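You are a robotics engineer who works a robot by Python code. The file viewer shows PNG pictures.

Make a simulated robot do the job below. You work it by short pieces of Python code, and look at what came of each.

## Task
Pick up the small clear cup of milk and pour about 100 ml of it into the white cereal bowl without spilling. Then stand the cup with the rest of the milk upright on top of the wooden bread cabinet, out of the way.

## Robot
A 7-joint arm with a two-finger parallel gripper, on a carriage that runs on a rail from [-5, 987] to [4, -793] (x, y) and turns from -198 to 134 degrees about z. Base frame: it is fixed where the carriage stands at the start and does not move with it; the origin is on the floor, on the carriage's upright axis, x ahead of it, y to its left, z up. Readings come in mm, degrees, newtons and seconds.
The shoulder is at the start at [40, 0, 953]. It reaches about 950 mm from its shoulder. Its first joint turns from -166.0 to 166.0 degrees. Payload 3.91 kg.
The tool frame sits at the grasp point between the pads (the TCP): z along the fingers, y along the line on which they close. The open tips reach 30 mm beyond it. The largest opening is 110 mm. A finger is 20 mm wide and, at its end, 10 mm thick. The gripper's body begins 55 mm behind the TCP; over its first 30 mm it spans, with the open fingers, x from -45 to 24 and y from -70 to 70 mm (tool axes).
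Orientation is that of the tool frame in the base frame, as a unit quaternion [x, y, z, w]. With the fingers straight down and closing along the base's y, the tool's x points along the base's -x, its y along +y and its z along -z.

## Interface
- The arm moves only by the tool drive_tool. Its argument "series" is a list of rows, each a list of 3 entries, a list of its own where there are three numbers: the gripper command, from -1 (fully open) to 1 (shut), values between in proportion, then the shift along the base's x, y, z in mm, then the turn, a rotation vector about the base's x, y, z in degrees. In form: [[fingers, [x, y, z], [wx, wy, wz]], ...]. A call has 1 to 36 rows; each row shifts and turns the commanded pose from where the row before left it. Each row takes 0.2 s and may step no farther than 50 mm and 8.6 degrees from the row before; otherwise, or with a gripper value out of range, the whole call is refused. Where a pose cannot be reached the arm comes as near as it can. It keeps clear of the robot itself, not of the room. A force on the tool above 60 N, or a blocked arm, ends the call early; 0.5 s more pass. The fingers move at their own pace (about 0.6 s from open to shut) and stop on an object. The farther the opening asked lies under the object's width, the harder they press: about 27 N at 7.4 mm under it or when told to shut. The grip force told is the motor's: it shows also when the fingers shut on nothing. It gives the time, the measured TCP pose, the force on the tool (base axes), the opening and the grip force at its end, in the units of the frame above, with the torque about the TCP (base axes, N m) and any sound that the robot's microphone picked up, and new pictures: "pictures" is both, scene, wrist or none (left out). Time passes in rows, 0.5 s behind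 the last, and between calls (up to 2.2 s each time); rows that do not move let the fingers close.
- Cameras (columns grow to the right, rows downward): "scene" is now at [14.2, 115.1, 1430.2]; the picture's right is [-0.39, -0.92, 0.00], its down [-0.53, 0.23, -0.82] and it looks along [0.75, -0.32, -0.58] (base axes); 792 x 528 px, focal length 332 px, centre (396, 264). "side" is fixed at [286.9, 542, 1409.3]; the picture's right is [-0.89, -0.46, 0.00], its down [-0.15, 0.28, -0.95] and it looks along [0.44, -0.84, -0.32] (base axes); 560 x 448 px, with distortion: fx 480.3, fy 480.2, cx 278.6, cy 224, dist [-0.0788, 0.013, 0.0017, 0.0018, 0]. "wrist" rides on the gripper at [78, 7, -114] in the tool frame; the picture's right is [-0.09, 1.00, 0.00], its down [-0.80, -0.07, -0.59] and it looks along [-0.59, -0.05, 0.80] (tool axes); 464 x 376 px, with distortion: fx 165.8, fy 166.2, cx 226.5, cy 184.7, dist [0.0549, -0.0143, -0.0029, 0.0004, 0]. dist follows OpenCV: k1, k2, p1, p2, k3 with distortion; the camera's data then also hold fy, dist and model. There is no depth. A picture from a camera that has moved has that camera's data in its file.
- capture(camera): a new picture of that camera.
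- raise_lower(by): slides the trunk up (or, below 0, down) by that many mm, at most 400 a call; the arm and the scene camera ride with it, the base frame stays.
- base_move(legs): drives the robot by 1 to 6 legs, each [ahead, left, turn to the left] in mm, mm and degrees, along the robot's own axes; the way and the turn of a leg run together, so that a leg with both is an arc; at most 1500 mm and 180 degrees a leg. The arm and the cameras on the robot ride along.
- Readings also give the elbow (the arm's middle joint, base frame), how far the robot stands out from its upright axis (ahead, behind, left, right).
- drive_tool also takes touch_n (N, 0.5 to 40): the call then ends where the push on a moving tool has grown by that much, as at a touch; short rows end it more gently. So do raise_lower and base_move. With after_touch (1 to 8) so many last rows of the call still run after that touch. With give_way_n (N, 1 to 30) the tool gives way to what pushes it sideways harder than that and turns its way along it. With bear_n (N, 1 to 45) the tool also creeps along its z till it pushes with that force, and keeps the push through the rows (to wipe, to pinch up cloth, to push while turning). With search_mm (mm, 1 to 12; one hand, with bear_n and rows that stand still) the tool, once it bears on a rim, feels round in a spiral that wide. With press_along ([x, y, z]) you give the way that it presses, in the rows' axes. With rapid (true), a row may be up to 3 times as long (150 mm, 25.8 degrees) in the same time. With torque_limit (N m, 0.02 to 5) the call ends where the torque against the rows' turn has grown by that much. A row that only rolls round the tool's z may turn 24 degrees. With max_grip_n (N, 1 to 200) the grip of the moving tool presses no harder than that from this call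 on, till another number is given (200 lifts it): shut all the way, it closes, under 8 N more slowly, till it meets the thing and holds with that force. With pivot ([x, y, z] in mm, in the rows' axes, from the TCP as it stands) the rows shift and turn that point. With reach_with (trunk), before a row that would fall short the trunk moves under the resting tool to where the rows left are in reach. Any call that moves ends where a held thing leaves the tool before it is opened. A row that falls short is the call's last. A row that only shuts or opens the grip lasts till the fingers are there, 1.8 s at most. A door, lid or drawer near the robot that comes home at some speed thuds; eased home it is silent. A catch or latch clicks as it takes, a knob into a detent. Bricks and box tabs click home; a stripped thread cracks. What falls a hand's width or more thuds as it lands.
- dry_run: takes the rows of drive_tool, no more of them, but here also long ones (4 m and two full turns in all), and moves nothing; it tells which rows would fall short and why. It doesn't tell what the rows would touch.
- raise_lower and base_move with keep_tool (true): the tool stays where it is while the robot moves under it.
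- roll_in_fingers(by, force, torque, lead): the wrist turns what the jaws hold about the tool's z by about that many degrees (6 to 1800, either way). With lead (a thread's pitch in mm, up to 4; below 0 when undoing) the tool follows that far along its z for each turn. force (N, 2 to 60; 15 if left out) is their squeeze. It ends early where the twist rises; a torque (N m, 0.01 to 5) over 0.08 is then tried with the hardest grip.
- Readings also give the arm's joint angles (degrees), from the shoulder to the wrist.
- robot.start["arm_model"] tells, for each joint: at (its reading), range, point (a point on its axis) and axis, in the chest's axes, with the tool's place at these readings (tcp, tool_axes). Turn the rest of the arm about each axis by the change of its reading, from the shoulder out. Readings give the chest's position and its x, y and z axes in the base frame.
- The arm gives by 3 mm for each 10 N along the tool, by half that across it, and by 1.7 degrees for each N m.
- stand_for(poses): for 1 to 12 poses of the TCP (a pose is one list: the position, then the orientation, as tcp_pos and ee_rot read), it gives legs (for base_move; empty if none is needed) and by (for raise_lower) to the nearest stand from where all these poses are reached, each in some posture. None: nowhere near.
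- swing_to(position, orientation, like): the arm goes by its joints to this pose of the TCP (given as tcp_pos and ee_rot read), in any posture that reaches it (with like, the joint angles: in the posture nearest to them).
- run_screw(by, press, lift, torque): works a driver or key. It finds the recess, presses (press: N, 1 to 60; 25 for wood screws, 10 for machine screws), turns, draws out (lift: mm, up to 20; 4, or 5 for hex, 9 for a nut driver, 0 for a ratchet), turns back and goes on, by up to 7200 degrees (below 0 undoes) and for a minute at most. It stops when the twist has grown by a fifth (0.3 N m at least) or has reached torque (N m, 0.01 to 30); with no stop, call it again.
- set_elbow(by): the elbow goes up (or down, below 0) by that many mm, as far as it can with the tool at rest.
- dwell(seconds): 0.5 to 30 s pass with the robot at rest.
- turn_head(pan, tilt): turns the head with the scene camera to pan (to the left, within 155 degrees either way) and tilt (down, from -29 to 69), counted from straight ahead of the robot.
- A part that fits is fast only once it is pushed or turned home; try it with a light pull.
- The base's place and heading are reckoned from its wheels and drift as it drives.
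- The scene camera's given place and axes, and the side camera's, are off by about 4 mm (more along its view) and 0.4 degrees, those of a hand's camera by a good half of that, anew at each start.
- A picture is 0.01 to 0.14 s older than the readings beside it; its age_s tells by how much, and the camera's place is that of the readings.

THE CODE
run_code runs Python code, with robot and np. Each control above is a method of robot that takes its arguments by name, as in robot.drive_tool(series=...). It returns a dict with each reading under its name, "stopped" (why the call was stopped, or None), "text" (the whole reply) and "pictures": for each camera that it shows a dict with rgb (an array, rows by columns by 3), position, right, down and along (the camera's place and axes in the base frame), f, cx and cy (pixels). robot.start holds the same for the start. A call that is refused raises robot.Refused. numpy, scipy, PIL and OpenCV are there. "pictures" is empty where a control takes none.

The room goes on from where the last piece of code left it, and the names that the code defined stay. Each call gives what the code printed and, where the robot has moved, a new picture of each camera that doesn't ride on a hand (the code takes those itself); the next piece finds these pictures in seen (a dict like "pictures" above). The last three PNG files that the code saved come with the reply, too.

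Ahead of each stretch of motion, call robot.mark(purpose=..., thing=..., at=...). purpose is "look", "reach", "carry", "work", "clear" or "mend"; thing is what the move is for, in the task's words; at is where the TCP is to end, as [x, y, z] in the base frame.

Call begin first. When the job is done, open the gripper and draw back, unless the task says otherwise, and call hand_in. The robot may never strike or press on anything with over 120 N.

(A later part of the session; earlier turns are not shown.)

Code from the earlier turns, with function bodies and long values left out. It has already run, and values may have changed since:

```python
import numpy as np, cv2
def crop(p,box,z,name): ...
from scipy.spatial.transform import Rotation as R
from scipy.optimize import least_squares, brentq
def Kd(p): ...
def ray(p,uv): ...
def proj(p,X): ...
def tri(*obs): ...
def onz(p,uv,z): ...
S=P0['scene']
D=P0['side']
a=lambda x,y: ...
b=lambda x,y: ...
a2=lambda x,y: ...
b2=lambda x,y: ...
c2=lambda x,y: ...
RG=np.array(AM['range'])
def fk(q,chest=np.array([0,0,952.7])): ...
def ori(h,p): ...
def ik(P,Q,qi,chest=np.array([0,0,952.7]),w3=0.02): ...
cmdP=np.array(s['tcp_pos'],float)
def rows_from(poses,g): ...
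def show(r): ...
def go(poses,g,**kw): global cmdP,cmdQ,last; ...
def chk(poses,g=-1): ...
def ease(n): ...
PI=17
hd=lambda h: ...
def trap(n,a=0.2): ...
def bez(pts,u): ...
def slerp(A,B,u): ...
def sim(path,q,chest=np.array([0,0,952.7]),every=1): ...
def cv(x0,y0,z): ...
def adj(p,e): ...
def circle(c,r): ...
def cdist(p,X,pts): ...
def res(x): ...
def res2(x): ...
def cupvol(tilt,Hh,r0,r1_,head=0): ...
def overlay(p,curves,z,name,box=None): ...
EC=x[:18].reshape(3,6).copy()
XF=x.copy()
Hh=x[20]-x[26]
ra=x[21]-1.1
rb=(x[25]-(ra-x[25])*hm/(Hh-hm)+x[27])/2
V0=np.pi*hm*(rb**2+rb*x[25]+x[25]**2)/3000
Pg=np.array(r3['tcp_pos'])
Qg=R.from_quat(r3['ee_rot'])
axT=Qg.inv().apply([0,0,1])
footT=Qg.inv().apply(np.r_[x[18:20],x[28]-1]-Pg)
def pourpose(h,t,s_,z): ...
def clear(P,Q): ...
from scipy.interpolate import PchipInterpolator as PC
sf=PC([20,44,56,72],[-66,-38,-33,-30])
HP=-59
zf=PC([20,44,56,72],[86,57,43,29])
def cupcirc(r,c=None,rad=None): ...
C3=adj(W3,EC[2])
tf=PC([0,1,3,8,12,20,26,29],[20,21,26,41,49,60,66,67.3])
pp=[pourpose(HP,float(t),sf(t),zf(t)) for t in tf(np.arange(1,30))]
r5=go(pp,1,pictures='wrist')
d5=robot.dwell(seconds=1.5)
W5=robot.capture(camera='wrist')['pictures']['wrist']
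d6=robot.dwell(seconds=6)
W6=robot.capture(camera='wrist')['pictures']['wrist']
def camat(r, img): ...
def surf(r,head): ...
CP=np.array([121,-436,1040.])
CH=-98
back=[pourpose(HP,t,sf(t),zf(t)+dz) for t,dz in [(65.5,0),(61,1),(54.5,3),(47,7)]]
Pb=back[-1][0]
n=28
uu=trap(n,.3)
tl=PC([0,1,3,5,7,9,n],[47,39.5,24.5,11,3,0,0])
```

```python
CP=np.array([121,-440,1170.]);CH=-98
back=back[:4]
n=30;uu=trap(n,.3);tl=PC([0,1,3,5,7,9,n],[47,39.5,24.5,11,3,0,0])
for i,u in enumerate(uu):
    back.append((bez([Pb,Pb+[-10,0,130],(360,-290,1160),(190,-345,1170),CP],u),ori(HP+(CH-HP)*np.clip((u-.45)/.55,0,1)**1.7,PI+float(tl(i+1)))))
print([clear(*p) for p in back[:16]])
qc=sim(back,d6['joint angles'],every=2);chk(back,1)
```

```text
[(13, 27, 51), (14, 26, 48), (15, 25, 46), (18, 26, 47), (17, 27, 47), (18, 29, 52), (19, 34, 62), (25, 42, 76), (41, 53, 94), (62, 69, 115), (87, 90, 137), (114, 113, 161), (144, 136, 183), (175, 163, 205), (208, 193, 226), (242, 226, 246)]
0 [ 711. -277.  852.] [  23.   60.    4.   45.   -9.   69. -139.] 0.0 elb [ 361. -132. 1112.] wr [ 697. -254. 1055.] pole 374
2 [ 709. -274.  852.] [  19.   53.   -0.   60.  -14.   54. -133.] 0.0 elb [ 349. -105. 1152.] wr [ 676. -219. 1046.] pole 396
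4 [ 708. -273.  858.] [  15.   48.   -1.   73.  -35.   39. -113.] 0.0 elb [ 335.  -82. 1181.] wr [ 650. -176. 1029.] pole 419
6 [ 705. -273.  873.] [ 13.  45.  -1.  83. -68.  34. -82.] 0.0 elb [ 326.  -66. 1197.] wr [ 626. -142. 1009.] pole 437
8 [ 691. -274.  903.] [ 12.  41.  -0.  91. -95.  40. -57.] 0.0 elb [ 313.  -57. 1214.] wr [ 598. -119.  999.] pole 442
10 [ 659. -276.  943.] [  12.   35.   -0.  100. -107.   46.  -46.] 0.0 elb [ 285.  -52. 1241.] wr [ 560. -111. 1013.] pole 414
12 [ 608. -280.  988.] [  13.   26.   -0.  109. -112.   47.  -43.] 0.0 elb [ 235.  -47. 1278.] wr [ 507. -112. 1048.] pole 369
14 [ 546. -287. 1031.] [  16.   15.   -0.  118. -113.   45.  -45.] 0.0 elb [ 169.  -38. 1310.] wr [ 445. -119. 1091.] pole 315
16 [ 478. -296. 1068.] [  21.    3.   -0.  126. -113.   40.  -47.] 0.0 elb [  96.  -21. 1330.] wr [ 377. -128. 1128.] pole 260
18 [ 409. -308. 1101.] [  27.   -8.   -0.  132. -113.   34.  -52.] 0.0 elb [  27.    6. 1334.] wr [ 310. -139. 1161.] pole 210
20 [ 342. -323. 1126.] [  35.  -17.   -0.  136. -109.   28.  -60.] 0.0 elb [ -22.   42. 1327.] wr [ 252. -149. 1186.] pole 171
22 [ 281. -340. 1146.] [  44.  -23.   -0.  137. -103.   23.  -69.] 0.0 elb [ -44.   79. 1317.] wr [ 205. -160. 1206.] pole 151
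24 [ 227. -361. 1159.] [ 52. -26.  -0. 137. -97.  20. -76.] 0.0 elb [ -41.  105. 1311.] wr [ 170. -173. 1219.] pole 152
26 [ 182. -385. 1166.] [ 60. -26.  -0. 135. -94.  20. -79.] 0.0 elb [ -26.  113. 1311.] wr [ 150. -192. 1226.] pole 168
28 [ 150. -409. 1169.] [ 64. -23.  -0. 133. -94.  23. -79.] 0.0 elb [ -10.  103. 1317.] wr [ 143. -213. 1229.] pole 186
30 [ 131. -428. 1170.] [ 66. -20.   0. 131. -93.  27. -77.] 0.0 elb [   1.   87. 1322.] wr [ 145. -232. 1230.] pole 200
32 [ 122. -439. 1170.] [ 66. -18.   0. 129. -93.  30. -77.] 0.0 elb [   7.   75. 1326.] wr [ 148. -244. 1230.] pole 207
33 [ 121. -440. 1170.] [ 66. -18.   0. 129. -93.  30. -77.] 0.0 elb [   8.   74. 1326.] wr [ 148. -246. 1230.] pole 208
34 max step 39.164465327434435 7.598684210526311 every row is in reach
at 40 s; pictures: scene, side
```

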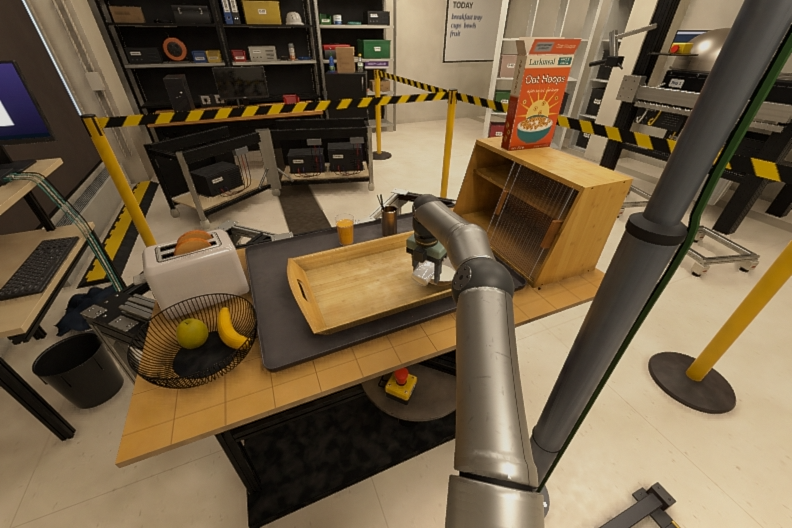

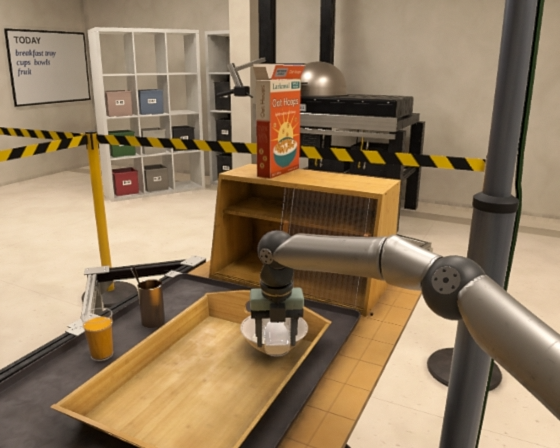

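```python
robot.mark(purpose='carry',thing='cup with the rest of the milk, round the pole to the bread cabinet',at=[float(v) for v in CP])
r7=go(back,1,pictures='wrist')
W7=r7['pictures']['wrist']
print('tilt',np.degrees(np.arccos(min(1,R.from_quat(r7['ee_rot']).apply(axT)[2]))))
overlay(camat(r7,W7),[cupcirc(r7)],3,'a.png')
D7=robot.capture(camera='side')['pictures']['side'];crop(D7,(190,280,350,400),7,'b.png')
```

```text
{'stopped': None, 't': 48.4, 'tcp_pos': [122.6, -439.8, 1170.1], 'ee_rot': [-0.527, 0.607, -0.391, -0.447], 'ft_force': [0.4, 0.0, -1.9], 'wrist_torque': [-0.01, -0.03, -0.01], 'finger_gap': 61.9, 'grasp_force': 15.5, 'joint angles': [137.1, -33.7, 48.2, 129.2, -116.2, -4.2, -39.1], 'elbow': [197.0, 108.7, 1283.8], "joints allow a turn about the tool's z of": [230.0, -180.0], 'trunk travel left (down, up)': [-398.0, 192.0], 'robot x, y, heading': [0.4, -2.4, -0.2], 'stands out': [269.0, 209.0, 1198.0, 1004.0], 'chest position': [1.1, -0.1, 952.7], 'head pan, tilt': [-23.1, 35.4]}
tilt 0.3517343601307899
at 48 s; pictures: scene, side, a.png, b.png
```

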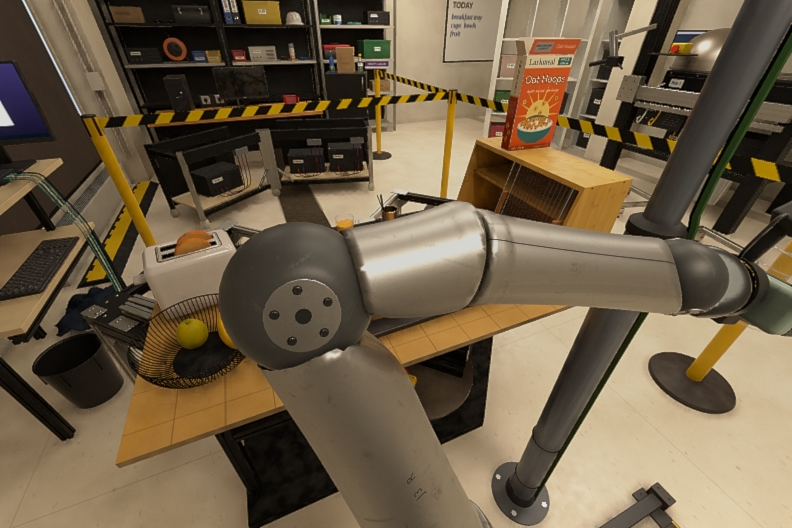

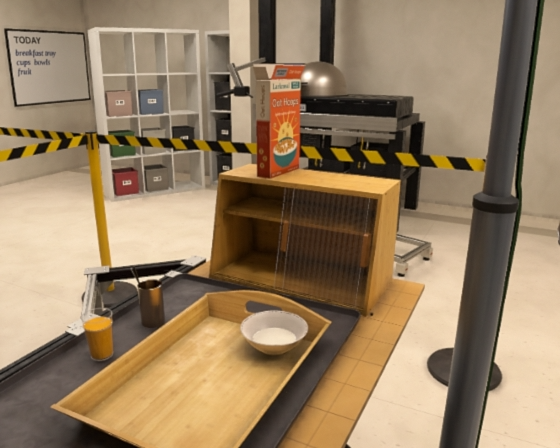

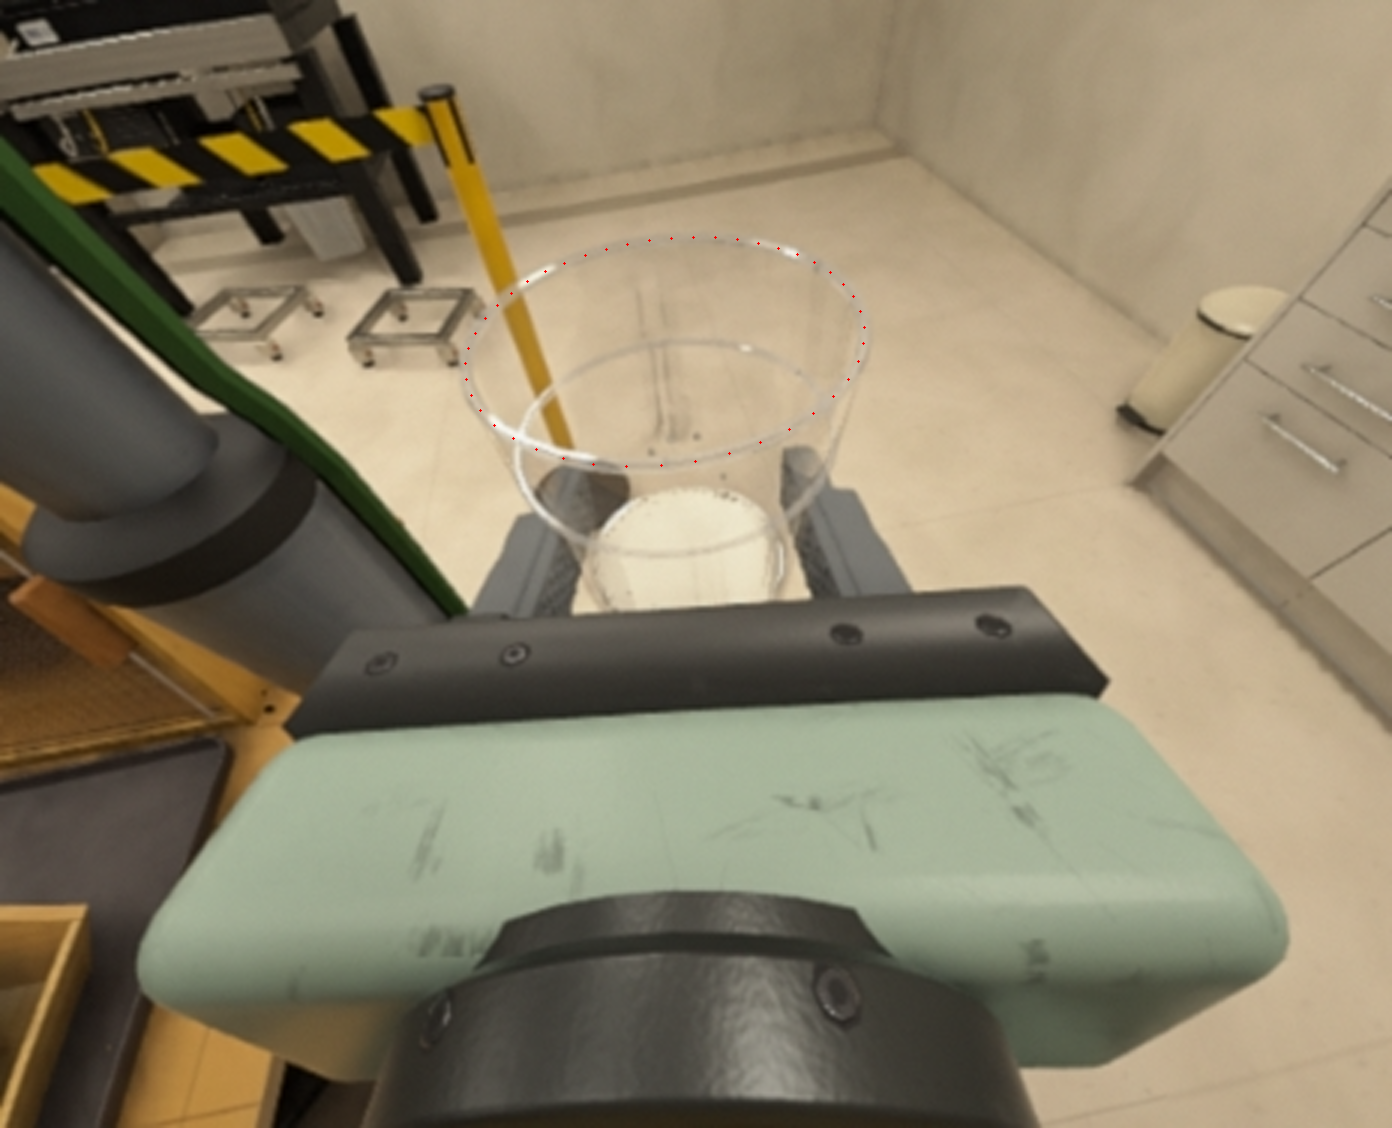

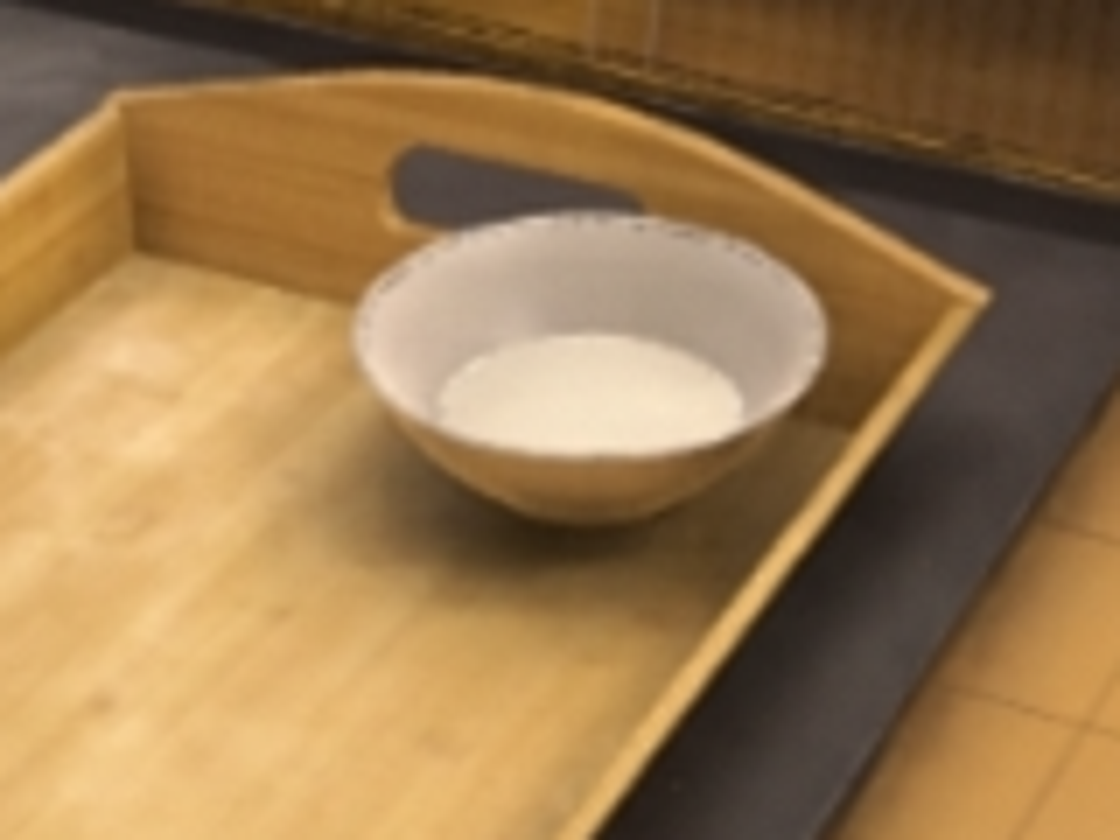

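```python
Sa=adj(S,EC[0]);Da=adj(D,EC[1]);C7=camat(r7,W7)
def bear(*obs):
    A=[];b_=[]
    for p,uv in obs:
        o,v=ray(p,uv);n=np.array([-v[1],v[0]])/np.hypot(v[0],v[1]);A.append(n);b_.append(n@o[:2])
    X=np.linalg.lstsq(np.array(A),np.array(b_),rcond=None)[0];return X,np.array(A)@X-b_
print('cable',bear((Sa,(740,120)),(Da,(530,100)),(C7,c2(60,225))))
print('pole',bear((Sa,(708,115)),(Da,(510,100)),(C7,c2(60,385))))
overlay(C7,[circle([321,-529,z],r_) for z,r_ in[(1125,43),(1145,43),(1160,30),(1220,30)]],3,'a.png')
# rest of the milk
for zz in (795,798,792):
    rr=rb+(ra-rb)*(zz-XF[26])/Hh;uv=(proj(C7,cupcirc(r7,zz,rr))+.5)*3;print(zz,uv[:,1].min(),V0-np.pi*(zz-XF[26])*(rb*rb+rb*rr+rr*rr)/3000)
q7=np.array(r7['joint angles'])
def body(q):
    p,r,pts=fk(q);out=[]
    for A,B,ra_,rb_ in[(pts[1],pts[3],65,65),(pts[3],pts[4],72,58),(pts[4],pts[5],55,48),(pts[5],p+r.apply([0,0,-60]),50,62),(p+r.apply([0,0,-60]),p,62,48)]:
        for t in np.linspace(0,1,10): out.append(np.r_[A+(B-A)*t,ra_+(rb_-ra_)*t])
    return np.array(out)
OB=[(321,-529,36),(278,-533,9)]
def pclear(q,y,h):
    B=body(q);X=R.from_euler('z',h,degrees=True).apply(B[:,:3])+[-y*.005,y,0]
    return round(min((np.hypot(X[:,0]-a_,X[:,1]-b_)-B[:,3]-c_).min() for a_,b_,c_ in OB))
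for y1,T in[(0,0),(0,20),(0,30),(-200,20),(-200,30),(-200,45),(-300,30),(-300,45),(-300,60),(-400,45),(-400,60),(-400,75)]:
    print(y1,T,[pclear(q7,y,T*max(0,(y-y1)/(-785-y1))) for y in np.linspace(0,-785,17)])
```

```text
cable (array([ 288.17, -545.9 ]), array([-6.24,  2.7 ,  3.91]))
pole (array([ 325.4 , -536.86]), array([-6.4 ,  3.16,  3.75]))
795 487.75450949178895 97.9245567854713
798 480.60578654520026 90.59403416135066
792 494.69958059965666 105.12512873024104
0 0 [125, 104, 86, 77, 74, 72, 67, 56, 45, 35, 22, 12, 4, -4, 8, 40, 81]
0 20 [125, 97, 72, 53, 45, 40, 37, 34, 27, 24, 21, 21, 21, 27, 35, 46, 69]
0 30 [125, 93, 65, 41, 30, 23, 20, 19, 15, 14, 15, 20, 26, 34, 49, 66, 86]
-200 20 [125, 104, 86, 77, 74, 64, 56, 44, 35, 27, 23, 20, 20, 25, 33, 45, 69]
-200 30 [125, 104, 86, 77, 74, 60, 49, 38, 27, 22, 19, 21, 23, 33, 47, 65, 86]
-200 45 [125, 104, 86, 77, 74, 54, 38, 26, 15, 10, 11, 15, 25, 40, 57, 82, 111]
-300 30 [125, 104, 86, 77, 74, 72, 67, 50, 36, 27, 22, 21, 22, 32, 46, 64, 86]
-300 45 [125, 104, 86, 77, 74, 72, 67, 47, 31, 21, 17, 19, 26, 38, 56, 81, 111]
-300 60 [125, 104, 86, 77, 74, 72, 67, 43, 24, 13, 8, 11, 21, 37, 59, 86, 117]
-400 45 [125, 104, 86, 77, 74, 72, 67, 56, 45, 31, 23, 22, 26, 36, 55, 81, 111]
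-400 60 [125, 104, 86, 77, 74, 72, 67, 56, 45, 30, 20, 19, 25, 39, 60, 86, 117]
-400 75 [125, 104, 86, 77, 74, 72, 67, 56, 45, 28, 17, 15, 20, 33, 51, 73, 92]
at 48 s; pictures: a.png
```

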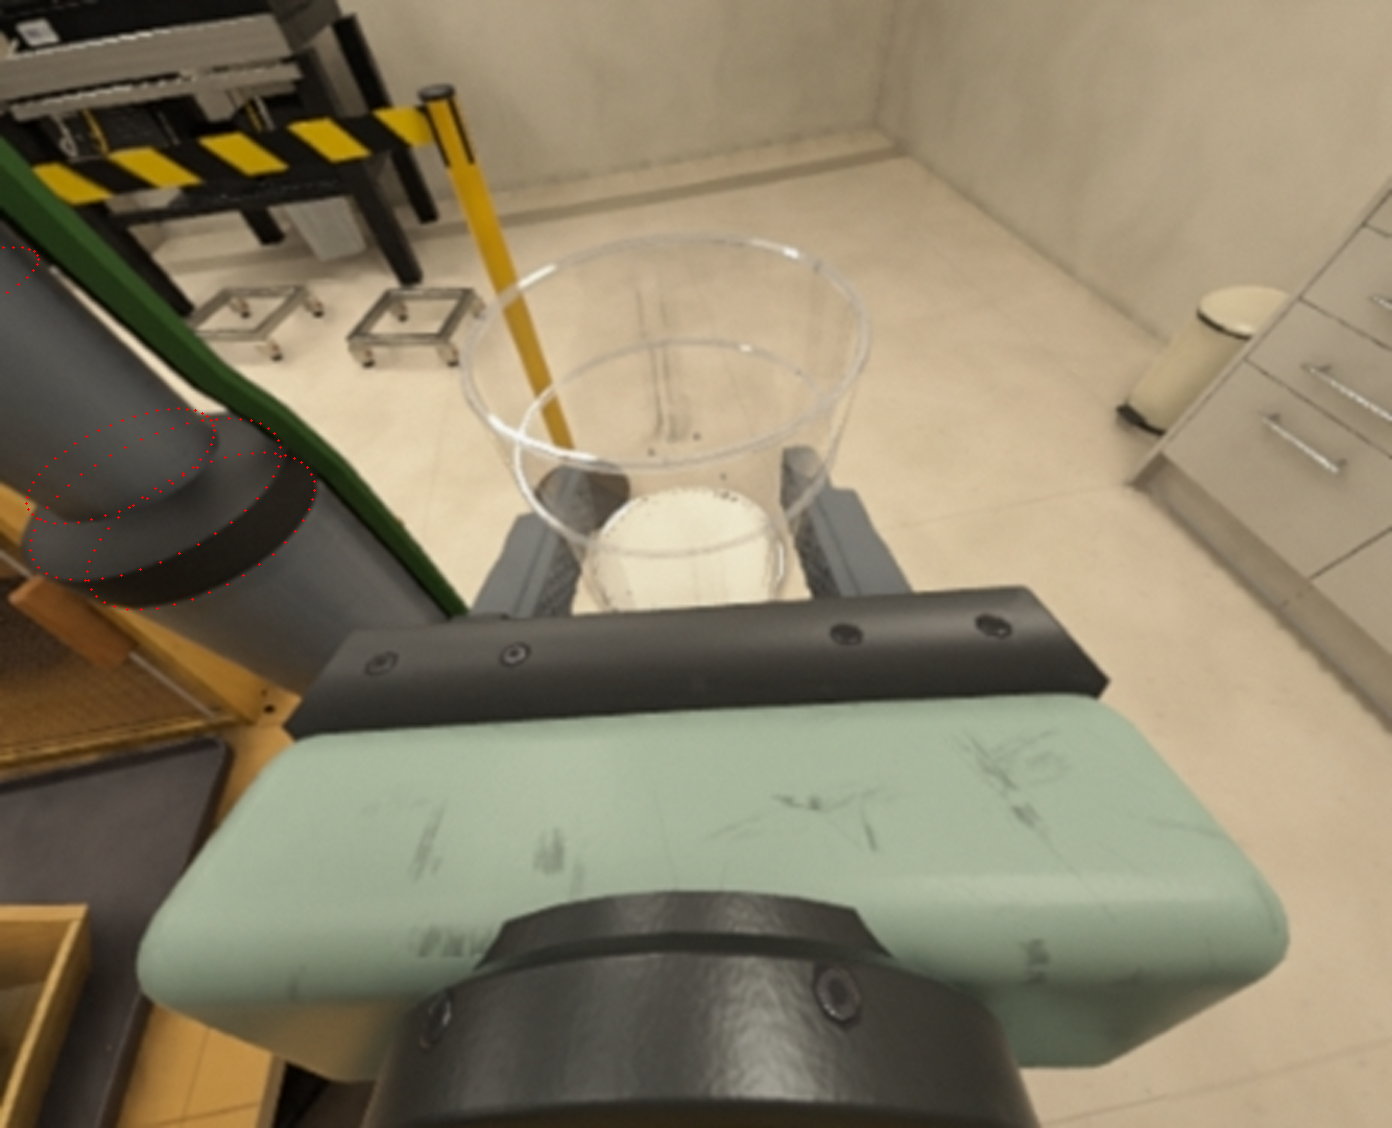

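```python
def ik3(P,Q,qi,j3):
    def f(q):
        p,r,_=fk(q);return np.r_[p-P,(r*Q.inv()).as_rotvec(degrees=True)*4,q[2]-j3]
    r=least_squares(f,np.array(qi,float),bounds=(RG[:,0],RG[:,1]));return r.x,np.linalg.norm(r.fun)
def jsim(qa,qb,y,h,n=9):
    Z=R.from_euler('z',h,degrees=True);o=np.array([-y*.005,y,0])
    for u in np.linspace(0,1,n):
        q=qa+(qb-qa)*u;p,r,pts=fk(q)
        print('  ',(Z.apply(p)+o).round(),'tilt',round(np.degrees(np.arccos(min(1,r.apply(axT)[2]))),1),'elb',(Z.apply(pts[3])+o).round(),'clear',pclear(q,y,h))
TP=np.array([95,-520,1170.]);TH=-100
for j3 in(48,25):
    qt,e=ik3(TP,ori(TH,PI),[120,-8,j3,120,-110,25,-50],j3);print(qt,e);jsim(q7,qt,0,0,5)
    for y1,T in[(0,0),(-450,40),(-450,60)]:
        print(y1,T,[pclear(qt,y,T*max(0,(y-y1)/(-785-y1))) for y in np.linspace(0,-785,17)])
    qp,e=ik3(np.array([725-4,-795+785,1170.]),ori(-22,PI),[10,20,j3,90,-100,30,-70],j3);print(qp,e);jsim(qt,qp,-785,0)
```

```text
[128.88 -10.88  48.   119.63 -98.01  15.28 -68.13] 2.3199282204569796e-13
   [ 121. -440. 1170.] tilt 0.4 elb [ 198.  109. 1283.] clear 125
   [ 118. -460. 1178.] tilt 1.4 elb [ 170.   90. 1300.] clear 119
   [ 112. -481. 1182.] tilt 2.0 elb [ 143.   69. 1314.] clear 117
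   [ 104. -501. 1179.] tilt 1.6 elb [ 116.   45. 1324.] clear 116
   [  95. -520. 1170.] tilt 0.1 elb [  91.   19. 1331.] clear 115
0 0 [115, 103, 98, 94, 89, 93, 96, 98, 101, 101, 102, 103, 106, 122, 147, 179, 215]
-450 40 [115, 103, 98, 94, 89, 93, 96, 98, 101, 101, 97, 98, 106, 121, 142, 168, 200]
-450 60 [115, 103, 98, 94, 89, 93, 96, 98, 101, 101, 93, 92, 99, 113, 132, 155, 178]
[ 28.78  22.97  48.    90.58 -99.39  41.91 -85.23] 3.789028708770122e-13
   [   99. -1305.  1170.] tilt 0.1 elb [  95. -766. 1331.] clear 215
   [  199. -1305.  1179.] tilt 0.9 elb [  77. -781. 1333.] clear 238
   [  301. -1286.  1187.] tilt 1.6 elb [  69. -801. 1333.] clear 259
   [  399. -1248.  1191.] tilt 2.0 elb [  71. -823. 1332.] clear 270
   [  492. -1190.  1193.] tilt 2.2 elb [  84. -844. 1328.] clear 270
   [  574. -1113.  1192.] tilt 2.1 elb [ 107. -859. 1322.] clear 270
   [  642. -1020.  1188.] tilt 1.8 elb [ 137. -865. 1314.] clear 262
   [ 694. -913. 1181.] tilt 1.1 elb [ 172. -860. 1304.] clear 224
   [ 725. -795. 1170.] tilt 0.1 elb [ 208. -843. 1293.] clear 173
[102.19  -7.64  25.   119.63 -98.5   20.77 -70.7 ] 2.9885685496715156e-12
   [ 121. -440. 1170.] tilt 0.4 elb [ 198.  109. 1283.] clear 125
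   [ 117. -454. 1194.] tilt 3.8 elb [ 152.  101. 1303.] clear 123
   [ 107. -473. 1202.] tilt 5.2 elb [ 112.   81. 1319.] clear 124
   [  99. -496. 1194.] tilt 3.9 elb [  80.   50. 1329.] clear 123
   [  95. -520. 1170.] tilt 0.1 elb [  59.   13. 1334.] clear 115
0 0 [115, 103, 98, 94, 89, 94, 103, 111, 119, 124, 129, 133, 139, 153, 177, 206, 241]
-450 40 [115, 103, 98, 94, 89, 94, 103, 111, 119, 124, 122, 125, 135, 151, 173, 200, 231]
-450 60 [115, 103, 98, 94, 89, 94, 103, 111, 119, 124, 118, 117, 124, 138, 157, 178, 194]
[ 12.29  18.61  25.    90.58 -93.27  34.34 -83.87] 7.040125262722455e-13
   [   99. -1305.  1170.] tilt 0.1 elb [  63. -772. 1334.] clear 241
   [  199. -1306.  1175.] tilt 0.4 elb [  60. -791. 1334.] clear 257
   [  300. -1288.  1179.] tilt 0.6 elb [  65. -809. 1333.] clear 268
   [  399. -1250.  1182.] tilt 0.8 elb [  77. -825. 1331.] clear 270
   [  492. -1191.  1183.] tilt 0.9 elb [  96. -836. 1328.] clear 270
   [  574. -1115.  1182.] tilt 0.8 elb [ 119. -840. 1323.] clear 261
   [  643. -1021.  1179.] tilt 0.7 elb [ 146. -836. 1317.] clear 237
   [ 694. -913. 1176.] tilt 0.4 elb [ 173. -824. 1310.] clear 200
   [ 725. -795. 1170.] tilt 0.1 elb [ 198. -802. 1302.] clear 151
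at 48 s; pictures: none, as the robot has not moved
```

```python
qt,e=ik3(TP,ori(TH,PI),[120,-8,48,120,-110,25,-50],48)
robot.mark(purpose='carry',thing='cup with the rest of the milk, past the pole to the bread cabinet',at=[99.,-1290.,1170.])
r8=robot.swing_to(position=[float(v) for v in TP],orientation=[float(v) for v in ori(TH,PI).as_quat()],like=[float(v) for v in qt]);show(r8)
cl=min(pclear(np.array(r8['joint angles']),y,0) for y in np.linspace(0,-770,30));print(cl)
if not r8['stopped'] and cl>60:
    r9=robot.base_move(legs=[[4,-770,0]]);show(r9)
    S9=r9['pictures']['scene'];print({k:v for k,v in S9.items() if k!='rgb'})
    W9=robot.capture(camera='wrist')['pictures']['wrist'];overlay(camat(r9,W9),[cupcirc(r9)],2,'a.png')
```

```text
Traceback (most recent call last):
  File "code24", line 4, in <module>
    r8=robot.swing_to(position=[float(v) for v in TP],orientation=[float(v) for v in ori(TH,PI).as_quat()],like=[float(v) for v in qt]);show(r8)
Refused: it found no way there; nothing moved
at 48 s; pictures: scene, side
```

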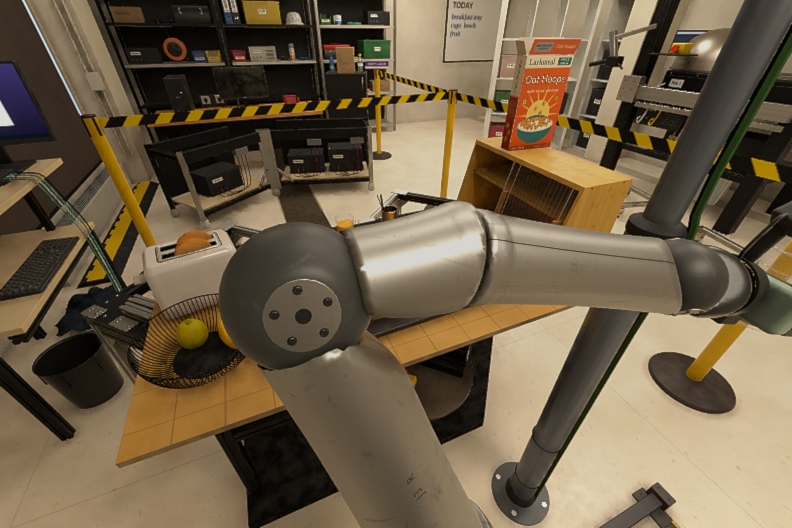

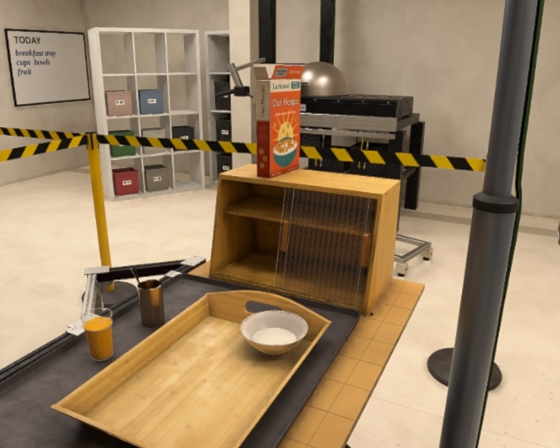

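```python
TP=np.array([85,-555,1170.]);TH=-102
path=[(cmdP+(TP-cmdP)*u,ori(CH+(TH-CH)*u,PI)) for u in ease(7)]
dr=robot.dry_run(series=rows_from(path,1))['text'];print(dr)
if 'every row' in dr:
    robot.mark(purpose='carry',thing='cup with the rest of the milk, past the pole to the bread cabinet',at=[float(v) for v in TP])
    r8=go(path,1)
    print([pclear(np.array(r8['joint angles']),y,0) for y in np.linspace(0,-770,17)])
```

```text
every row is in reach
{'stopped': None, 't': 50.2, 'tcp_pos': [85.5, -556.1, 1170.6], 'ee_rot': [-0.505, 0.624, -0.376, -0.463], 'ft_force': [0.5, 0.0, -1.2], 'wrist_torque': [-0.01, 0.01, 0.0], 'finger_gap': 61.9, 'grasp_force': 15.4, 'joint angles': [163.6, -12.2, 78.1, 114.3, -97.4, 11.7, -66.0], 'elbow': [121.2, -15.0, 1321.4], "joints allow a turn about the tool's z of": [240.0, -110.0], 'trunk travel left (down, up)': [-398.0, 192.0], 'robot x, y, heading': [0.4, -2.4, -0.2], 'stands out': [209.0, 209.0, 1198.0, 1004.0], 'chest position': [1.2, -0.1, 952.4], 'head pan, tilt': [-23.1, 35.4]}
[113, 107, 101, 95, 94, 91, 89, 87, 82, 79, 76, 75, 85, 107, 138, 175, 214]
at 50 s; pictures: scene, side
```

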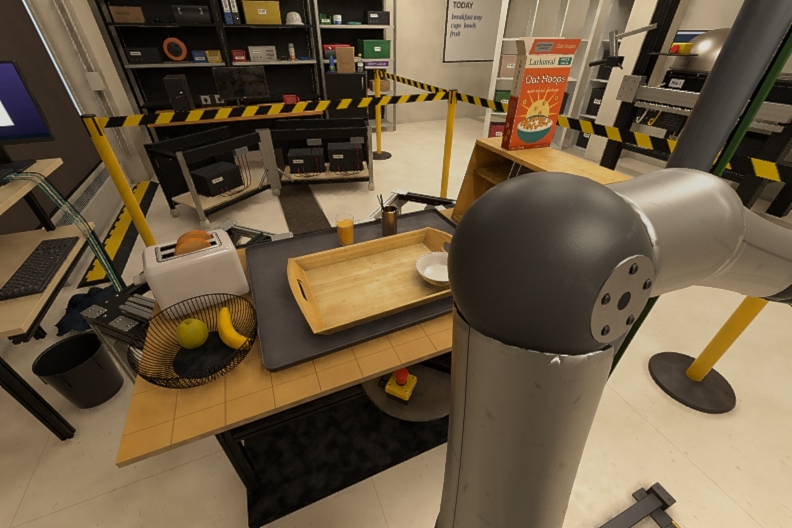

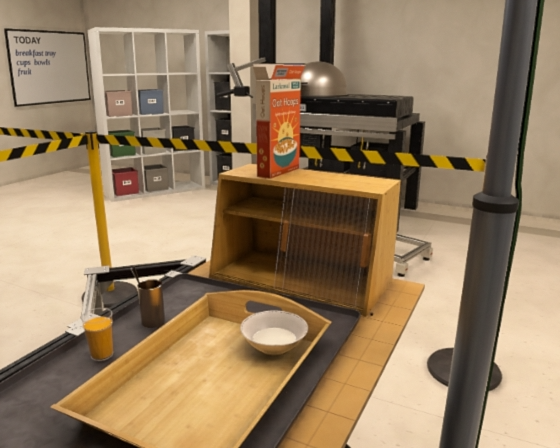

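```python
robot.mark(purpose='carry',thing='cup with the rest of the milk, past the pole to the bread cabinet',at=[89.,-1338.,1170.])
r9=robot.base_move(legs=[[4,-783,0]]);show(r9)
S9=r9['pictures']['scene'];print({k:v for k,v in S9.items() if k!='rgb'})
W9=robot.capture(camera='wrist')['pictures']['wrist'];overlay(camat(r9,W9),[cupcirc(r9)],2,'a.png')
```

```text
{'stopped': None, 't': 54.5, 'tcp_pos': [92.0, -1333.8, 1169.5], 'ee_rot': [-0.507, 0.622, -0.377, -0.462], 'ft_force': [0.7, 0.5, -1.0], 'wrist_torque': [-0.01, -0.01, -0.03], 'finger_gap': 61.9, 'grasp_force': 15.4, 'joint angles': [163.6, -12.3, 78.0, 114.3, -97.4, 11.6, -65.9], 'elbow': [124.8, -791.6, 1325.9], 'trunk travel left (down, up)': [-397.0, 193.0], 'robot x, y, heading': [1.5, -779.0, 0.3], 'stands out': [209.0, 209.0, 1975.0, 595.0], 'chest position': [4.9, -778.9, 952.4], 'head pan, tilt': [-23.1, 35.4]}
{'position': array([  18.1, -663. , 1429.9]), 'right': array([-0.39, -0.92,  0.  ]), 'down': array([-0.53,  0.23, -0.82]), 'along': array([ 0.75, -0.32, -0.58]), 'f': 331.8, 'cx': 396.0, 'cy': 264.0, 'age_s': 0.016}
at 55 s; pictures: scene, side, a.png
```

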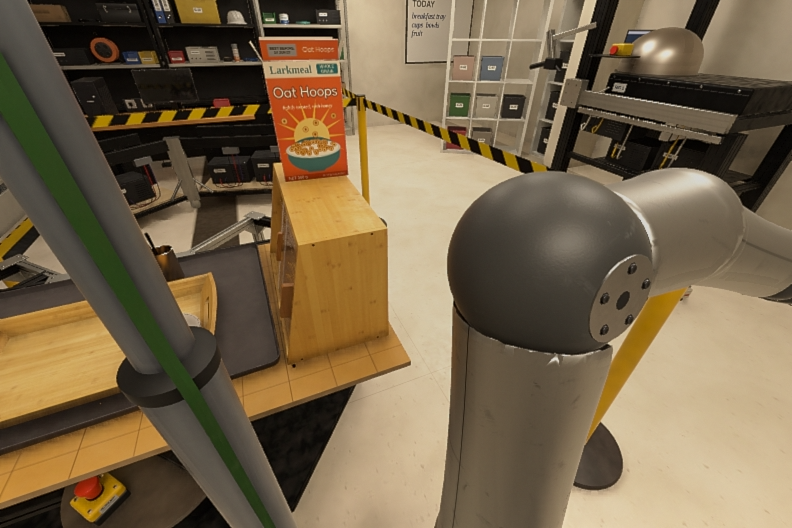

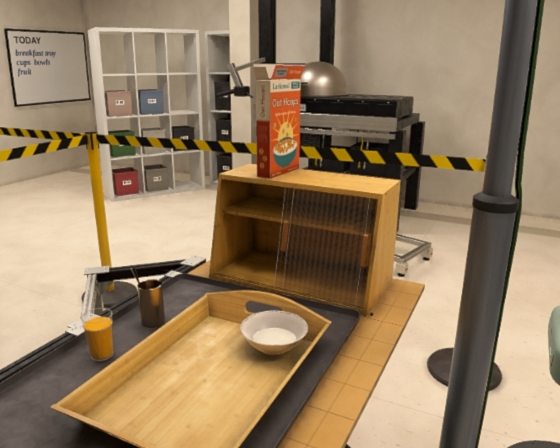

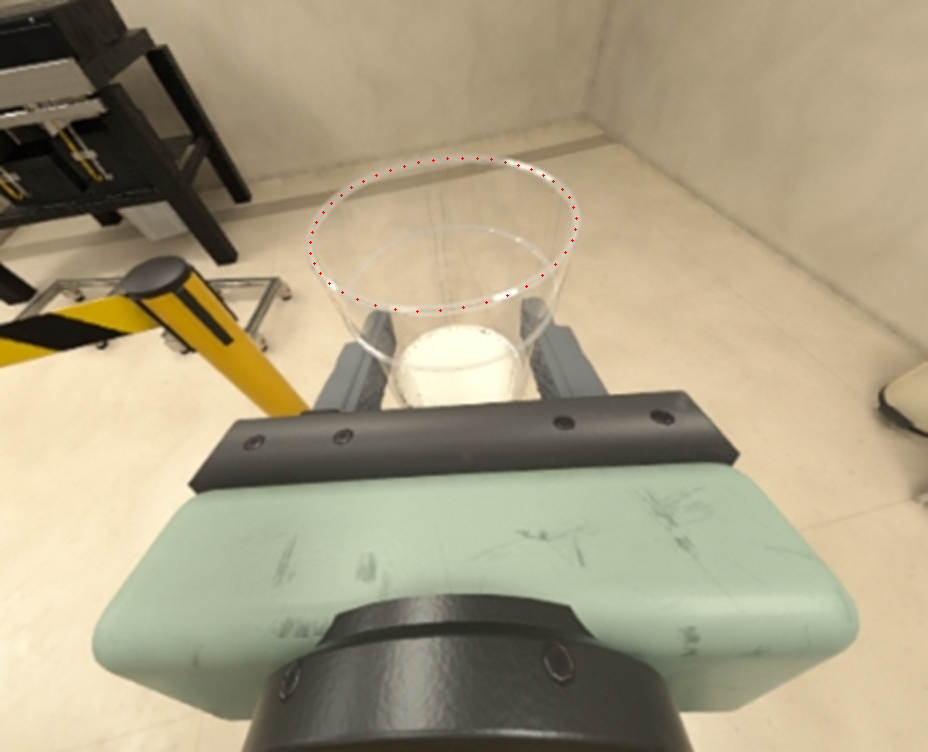

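```python
S9a=adj(S9,EC[0])
crop(S9,(250,150,410,270),7,'a.png')
for n_,u9,u0,ud in [('near front',(297.5,245.5),a2(619,670),b2(769,579)),('near back',(387,227.5),a2(812,635),b2(841,520)),('box',(285,181),a2(312,521),b2(320,513))]:
    print(n_,onz(S9a,u9,1079),tri((S9a,u9),(Sa,u0),(Da,ud)))
print('pole',onz(S9a,(168,363),1145))
cmdP=np.array(r9['tcp_pos'],float);cmdQ=R.from_quat(r9['ee_rot'])
zt=cmdQ.apply([0,0,1]);h9=np.degrees(np.arctan2(zt[1],zt[0]));print(h9)
PH=-20;PP=np.array([725,-797,1155.])
path=[(bez([cmdP,(400,-1290,1175),(640,-1050,1185),PP],u),ori(h9+(PH-h9)*u,PI)) for u in trap(28,.28)]
chk(path,1)
SH=np.array([44,-779,952.5])
def swivel(P,Q,ang):
    w=P-Q.apply([0,0,205]);d=w-SH;L=np.linalg.norm(d);d/=L
    a_=(382**2-362**2+L*L)/(2*L);rr=np.sqrt(382**2-a_*a_);l=np.cross([0,0,1],d);l/=np.linalg.norm(l);up=np.cross(d,l)
    e=SH+a_*d+rr*(np.cos(np.radians(ang))*up+np.sin(np.radians(ang))*l)
    return e,round(min(np.hypot(*((A+(B-A)*t)[:2]-[321,-529]))-43-(72+(rb_-72)*t) for A,B,rb_ in[(e,SH,65),(e,w,48)] for t in np.linspace(0,1,20)))
print([(g,swivel(cmdP,cmdQ,g)[0].round()) for g in(0,10,20)])
for i in range(10,28,2): print(i,path[i][0].round(),[swivel(*path[i],g)[1] for g in(0,15,25,35,45,60)])
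```

```text
near front [ 609.9 -699.7 1079. ] (array([ 612.4, -700.1, 1078.6]), [0.9, 1.6, 0.8])
near back [ 611.9 -891.1 1079. ] (array([ 610.7, -890.4, 1079.4]), [0.3, 0.8, 0.5])
box [ 972.2 -721.7 1079. ] (array([ 967.9, -721.3, 1081. ]), [0.4, 1.7, 1.3])
pole [ 315.  -531.8 1145. ]
-101.60105090319901
28 max step 40.21879716313548 3.656060169213699 every row is in reach
[(0, array([  50., -805., 1334.])), (10, array([ 100., -795., 1330.])), (20, array([ 149., -792., 1320.]))]
10 [  398. -1216.  1175.] [255, 181, 135, 93, 58, 29]
12 [  462. -1169.  1176.] [248, 176, 129, 85, 46, 5]
14 [  521. -1117.  1175.] [234, 169, 123, 79, 38, -10]
16 [  574. -1060.  1174.] [215, 158, 116, 73, 33, -19]
18 [  621. -1000.  1172.] [193, 142, 104, 66, 29, -22]
20 [ 662. -936. 1168.] [169, 122, 88, 53, 20, -25]
22 [ 694. -875. 1163.] [146, 102, 70, 39, 9, -32]
24 [ 714. -827. 1158.] [128, 86, 56, 26, -2, -40]
26 [ 724. -800. 1155.] [118, 76, 47, 19, -8, -44]
at 55 s; pictures: scene, side, a.png
```

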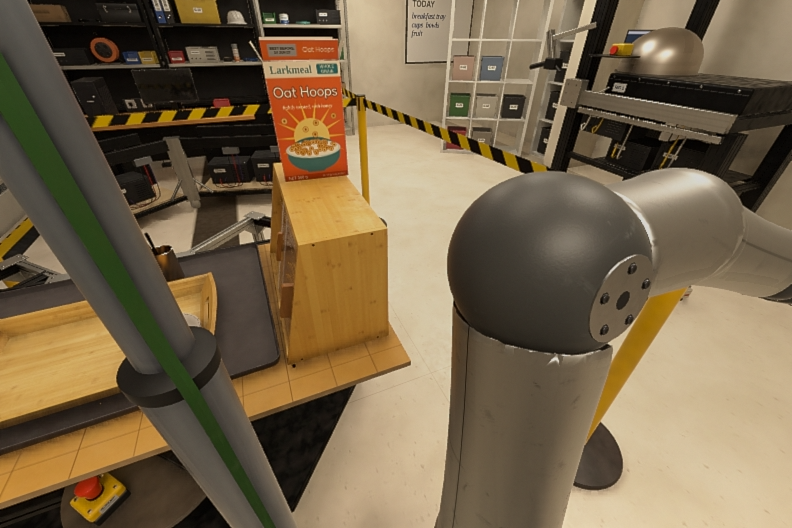

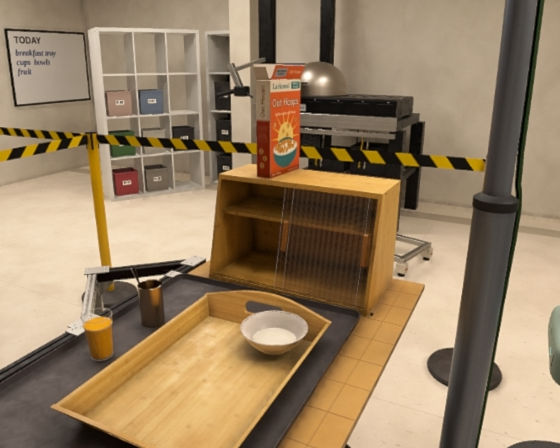

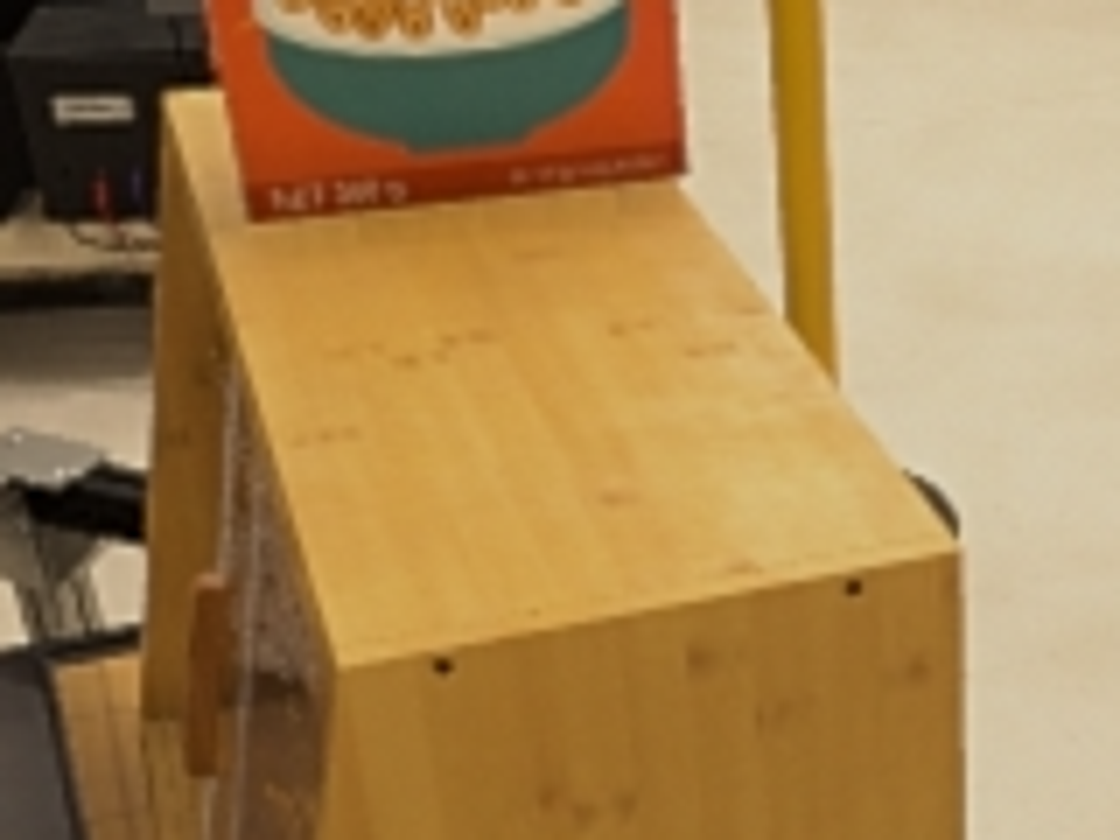

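```python
PH=-17;PP=np.array([735,-799,1150.])
path=[(bez([cmdP,(400,-1290,1175),(650,-1050,1195),PP],u),ori(h9+(PH-h9)*u,PI)) for u in trap(28,.28)]
dr=robot.dry_run(series=rows_from(path,1))['text'];print(dr)
if 'every row' in dr:
    robot.mark(purpose='carry',thing='cup with the rest of the milk onto the wooden bread cabinet',at=[735.,-799.,1129.])
    r10=go(path,1,pictures='wrist')
    W10=r10['pictures']['wrist'];Q=R.from_quat(r10['ee_rot'])
    print('axis',Q.apply(axT)*57.3,'foot',np.array(r10['tcp_pos'])+Q.apply(footT),'pole',pclear(np.array(r10['joint angles']),-779,0))
    overlay(camat(r10,W10),[cupcirc(r10),np.linspace([612,-700,1079],[1140,-705,1079],30),np.linspace([611,-890,1079],[1140,-895,1079],30)],3,'a.png')
```

```text
every row is in reach
{'stopped': None, 't': 60.6, 'tcp_pos': [736.8, -798.3, 1150.1], 'ee_rot': [0.795, -0.119, 0.588, 0.09], 'ft_force': [0.0, -0.4, -1.1], 'wrist_torque': [-0.01, 0.01, -0.05], 'finger_gap': 61.9, 'grasp_force': 15.1, 'joint angles': [136.2, -26.4, 125.8, 92.2, -68.6, 3.2, -88.4], 'elbow': [199.7, -669.8, 1284.8], "joints allow a turn about the tool's z of": [360.0, -100.0], 'trunk travel left (down, up)': [-397.0, 193.0], 'robot x, y, heading': [1.5, -779.4, 0.3], 'stands out': [774.0, 209.0, 1976.0, 225.0], 'chest position': [5.0, -779.3, 952.3], 'head pan, tilt': [-23.1, 35.4]}
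axis [ 0.03  0.04 57.3 ] foot [ 737.16 -797.42 1100.59] pole 58
at 61 s; pictures: scene, side, a.png
```

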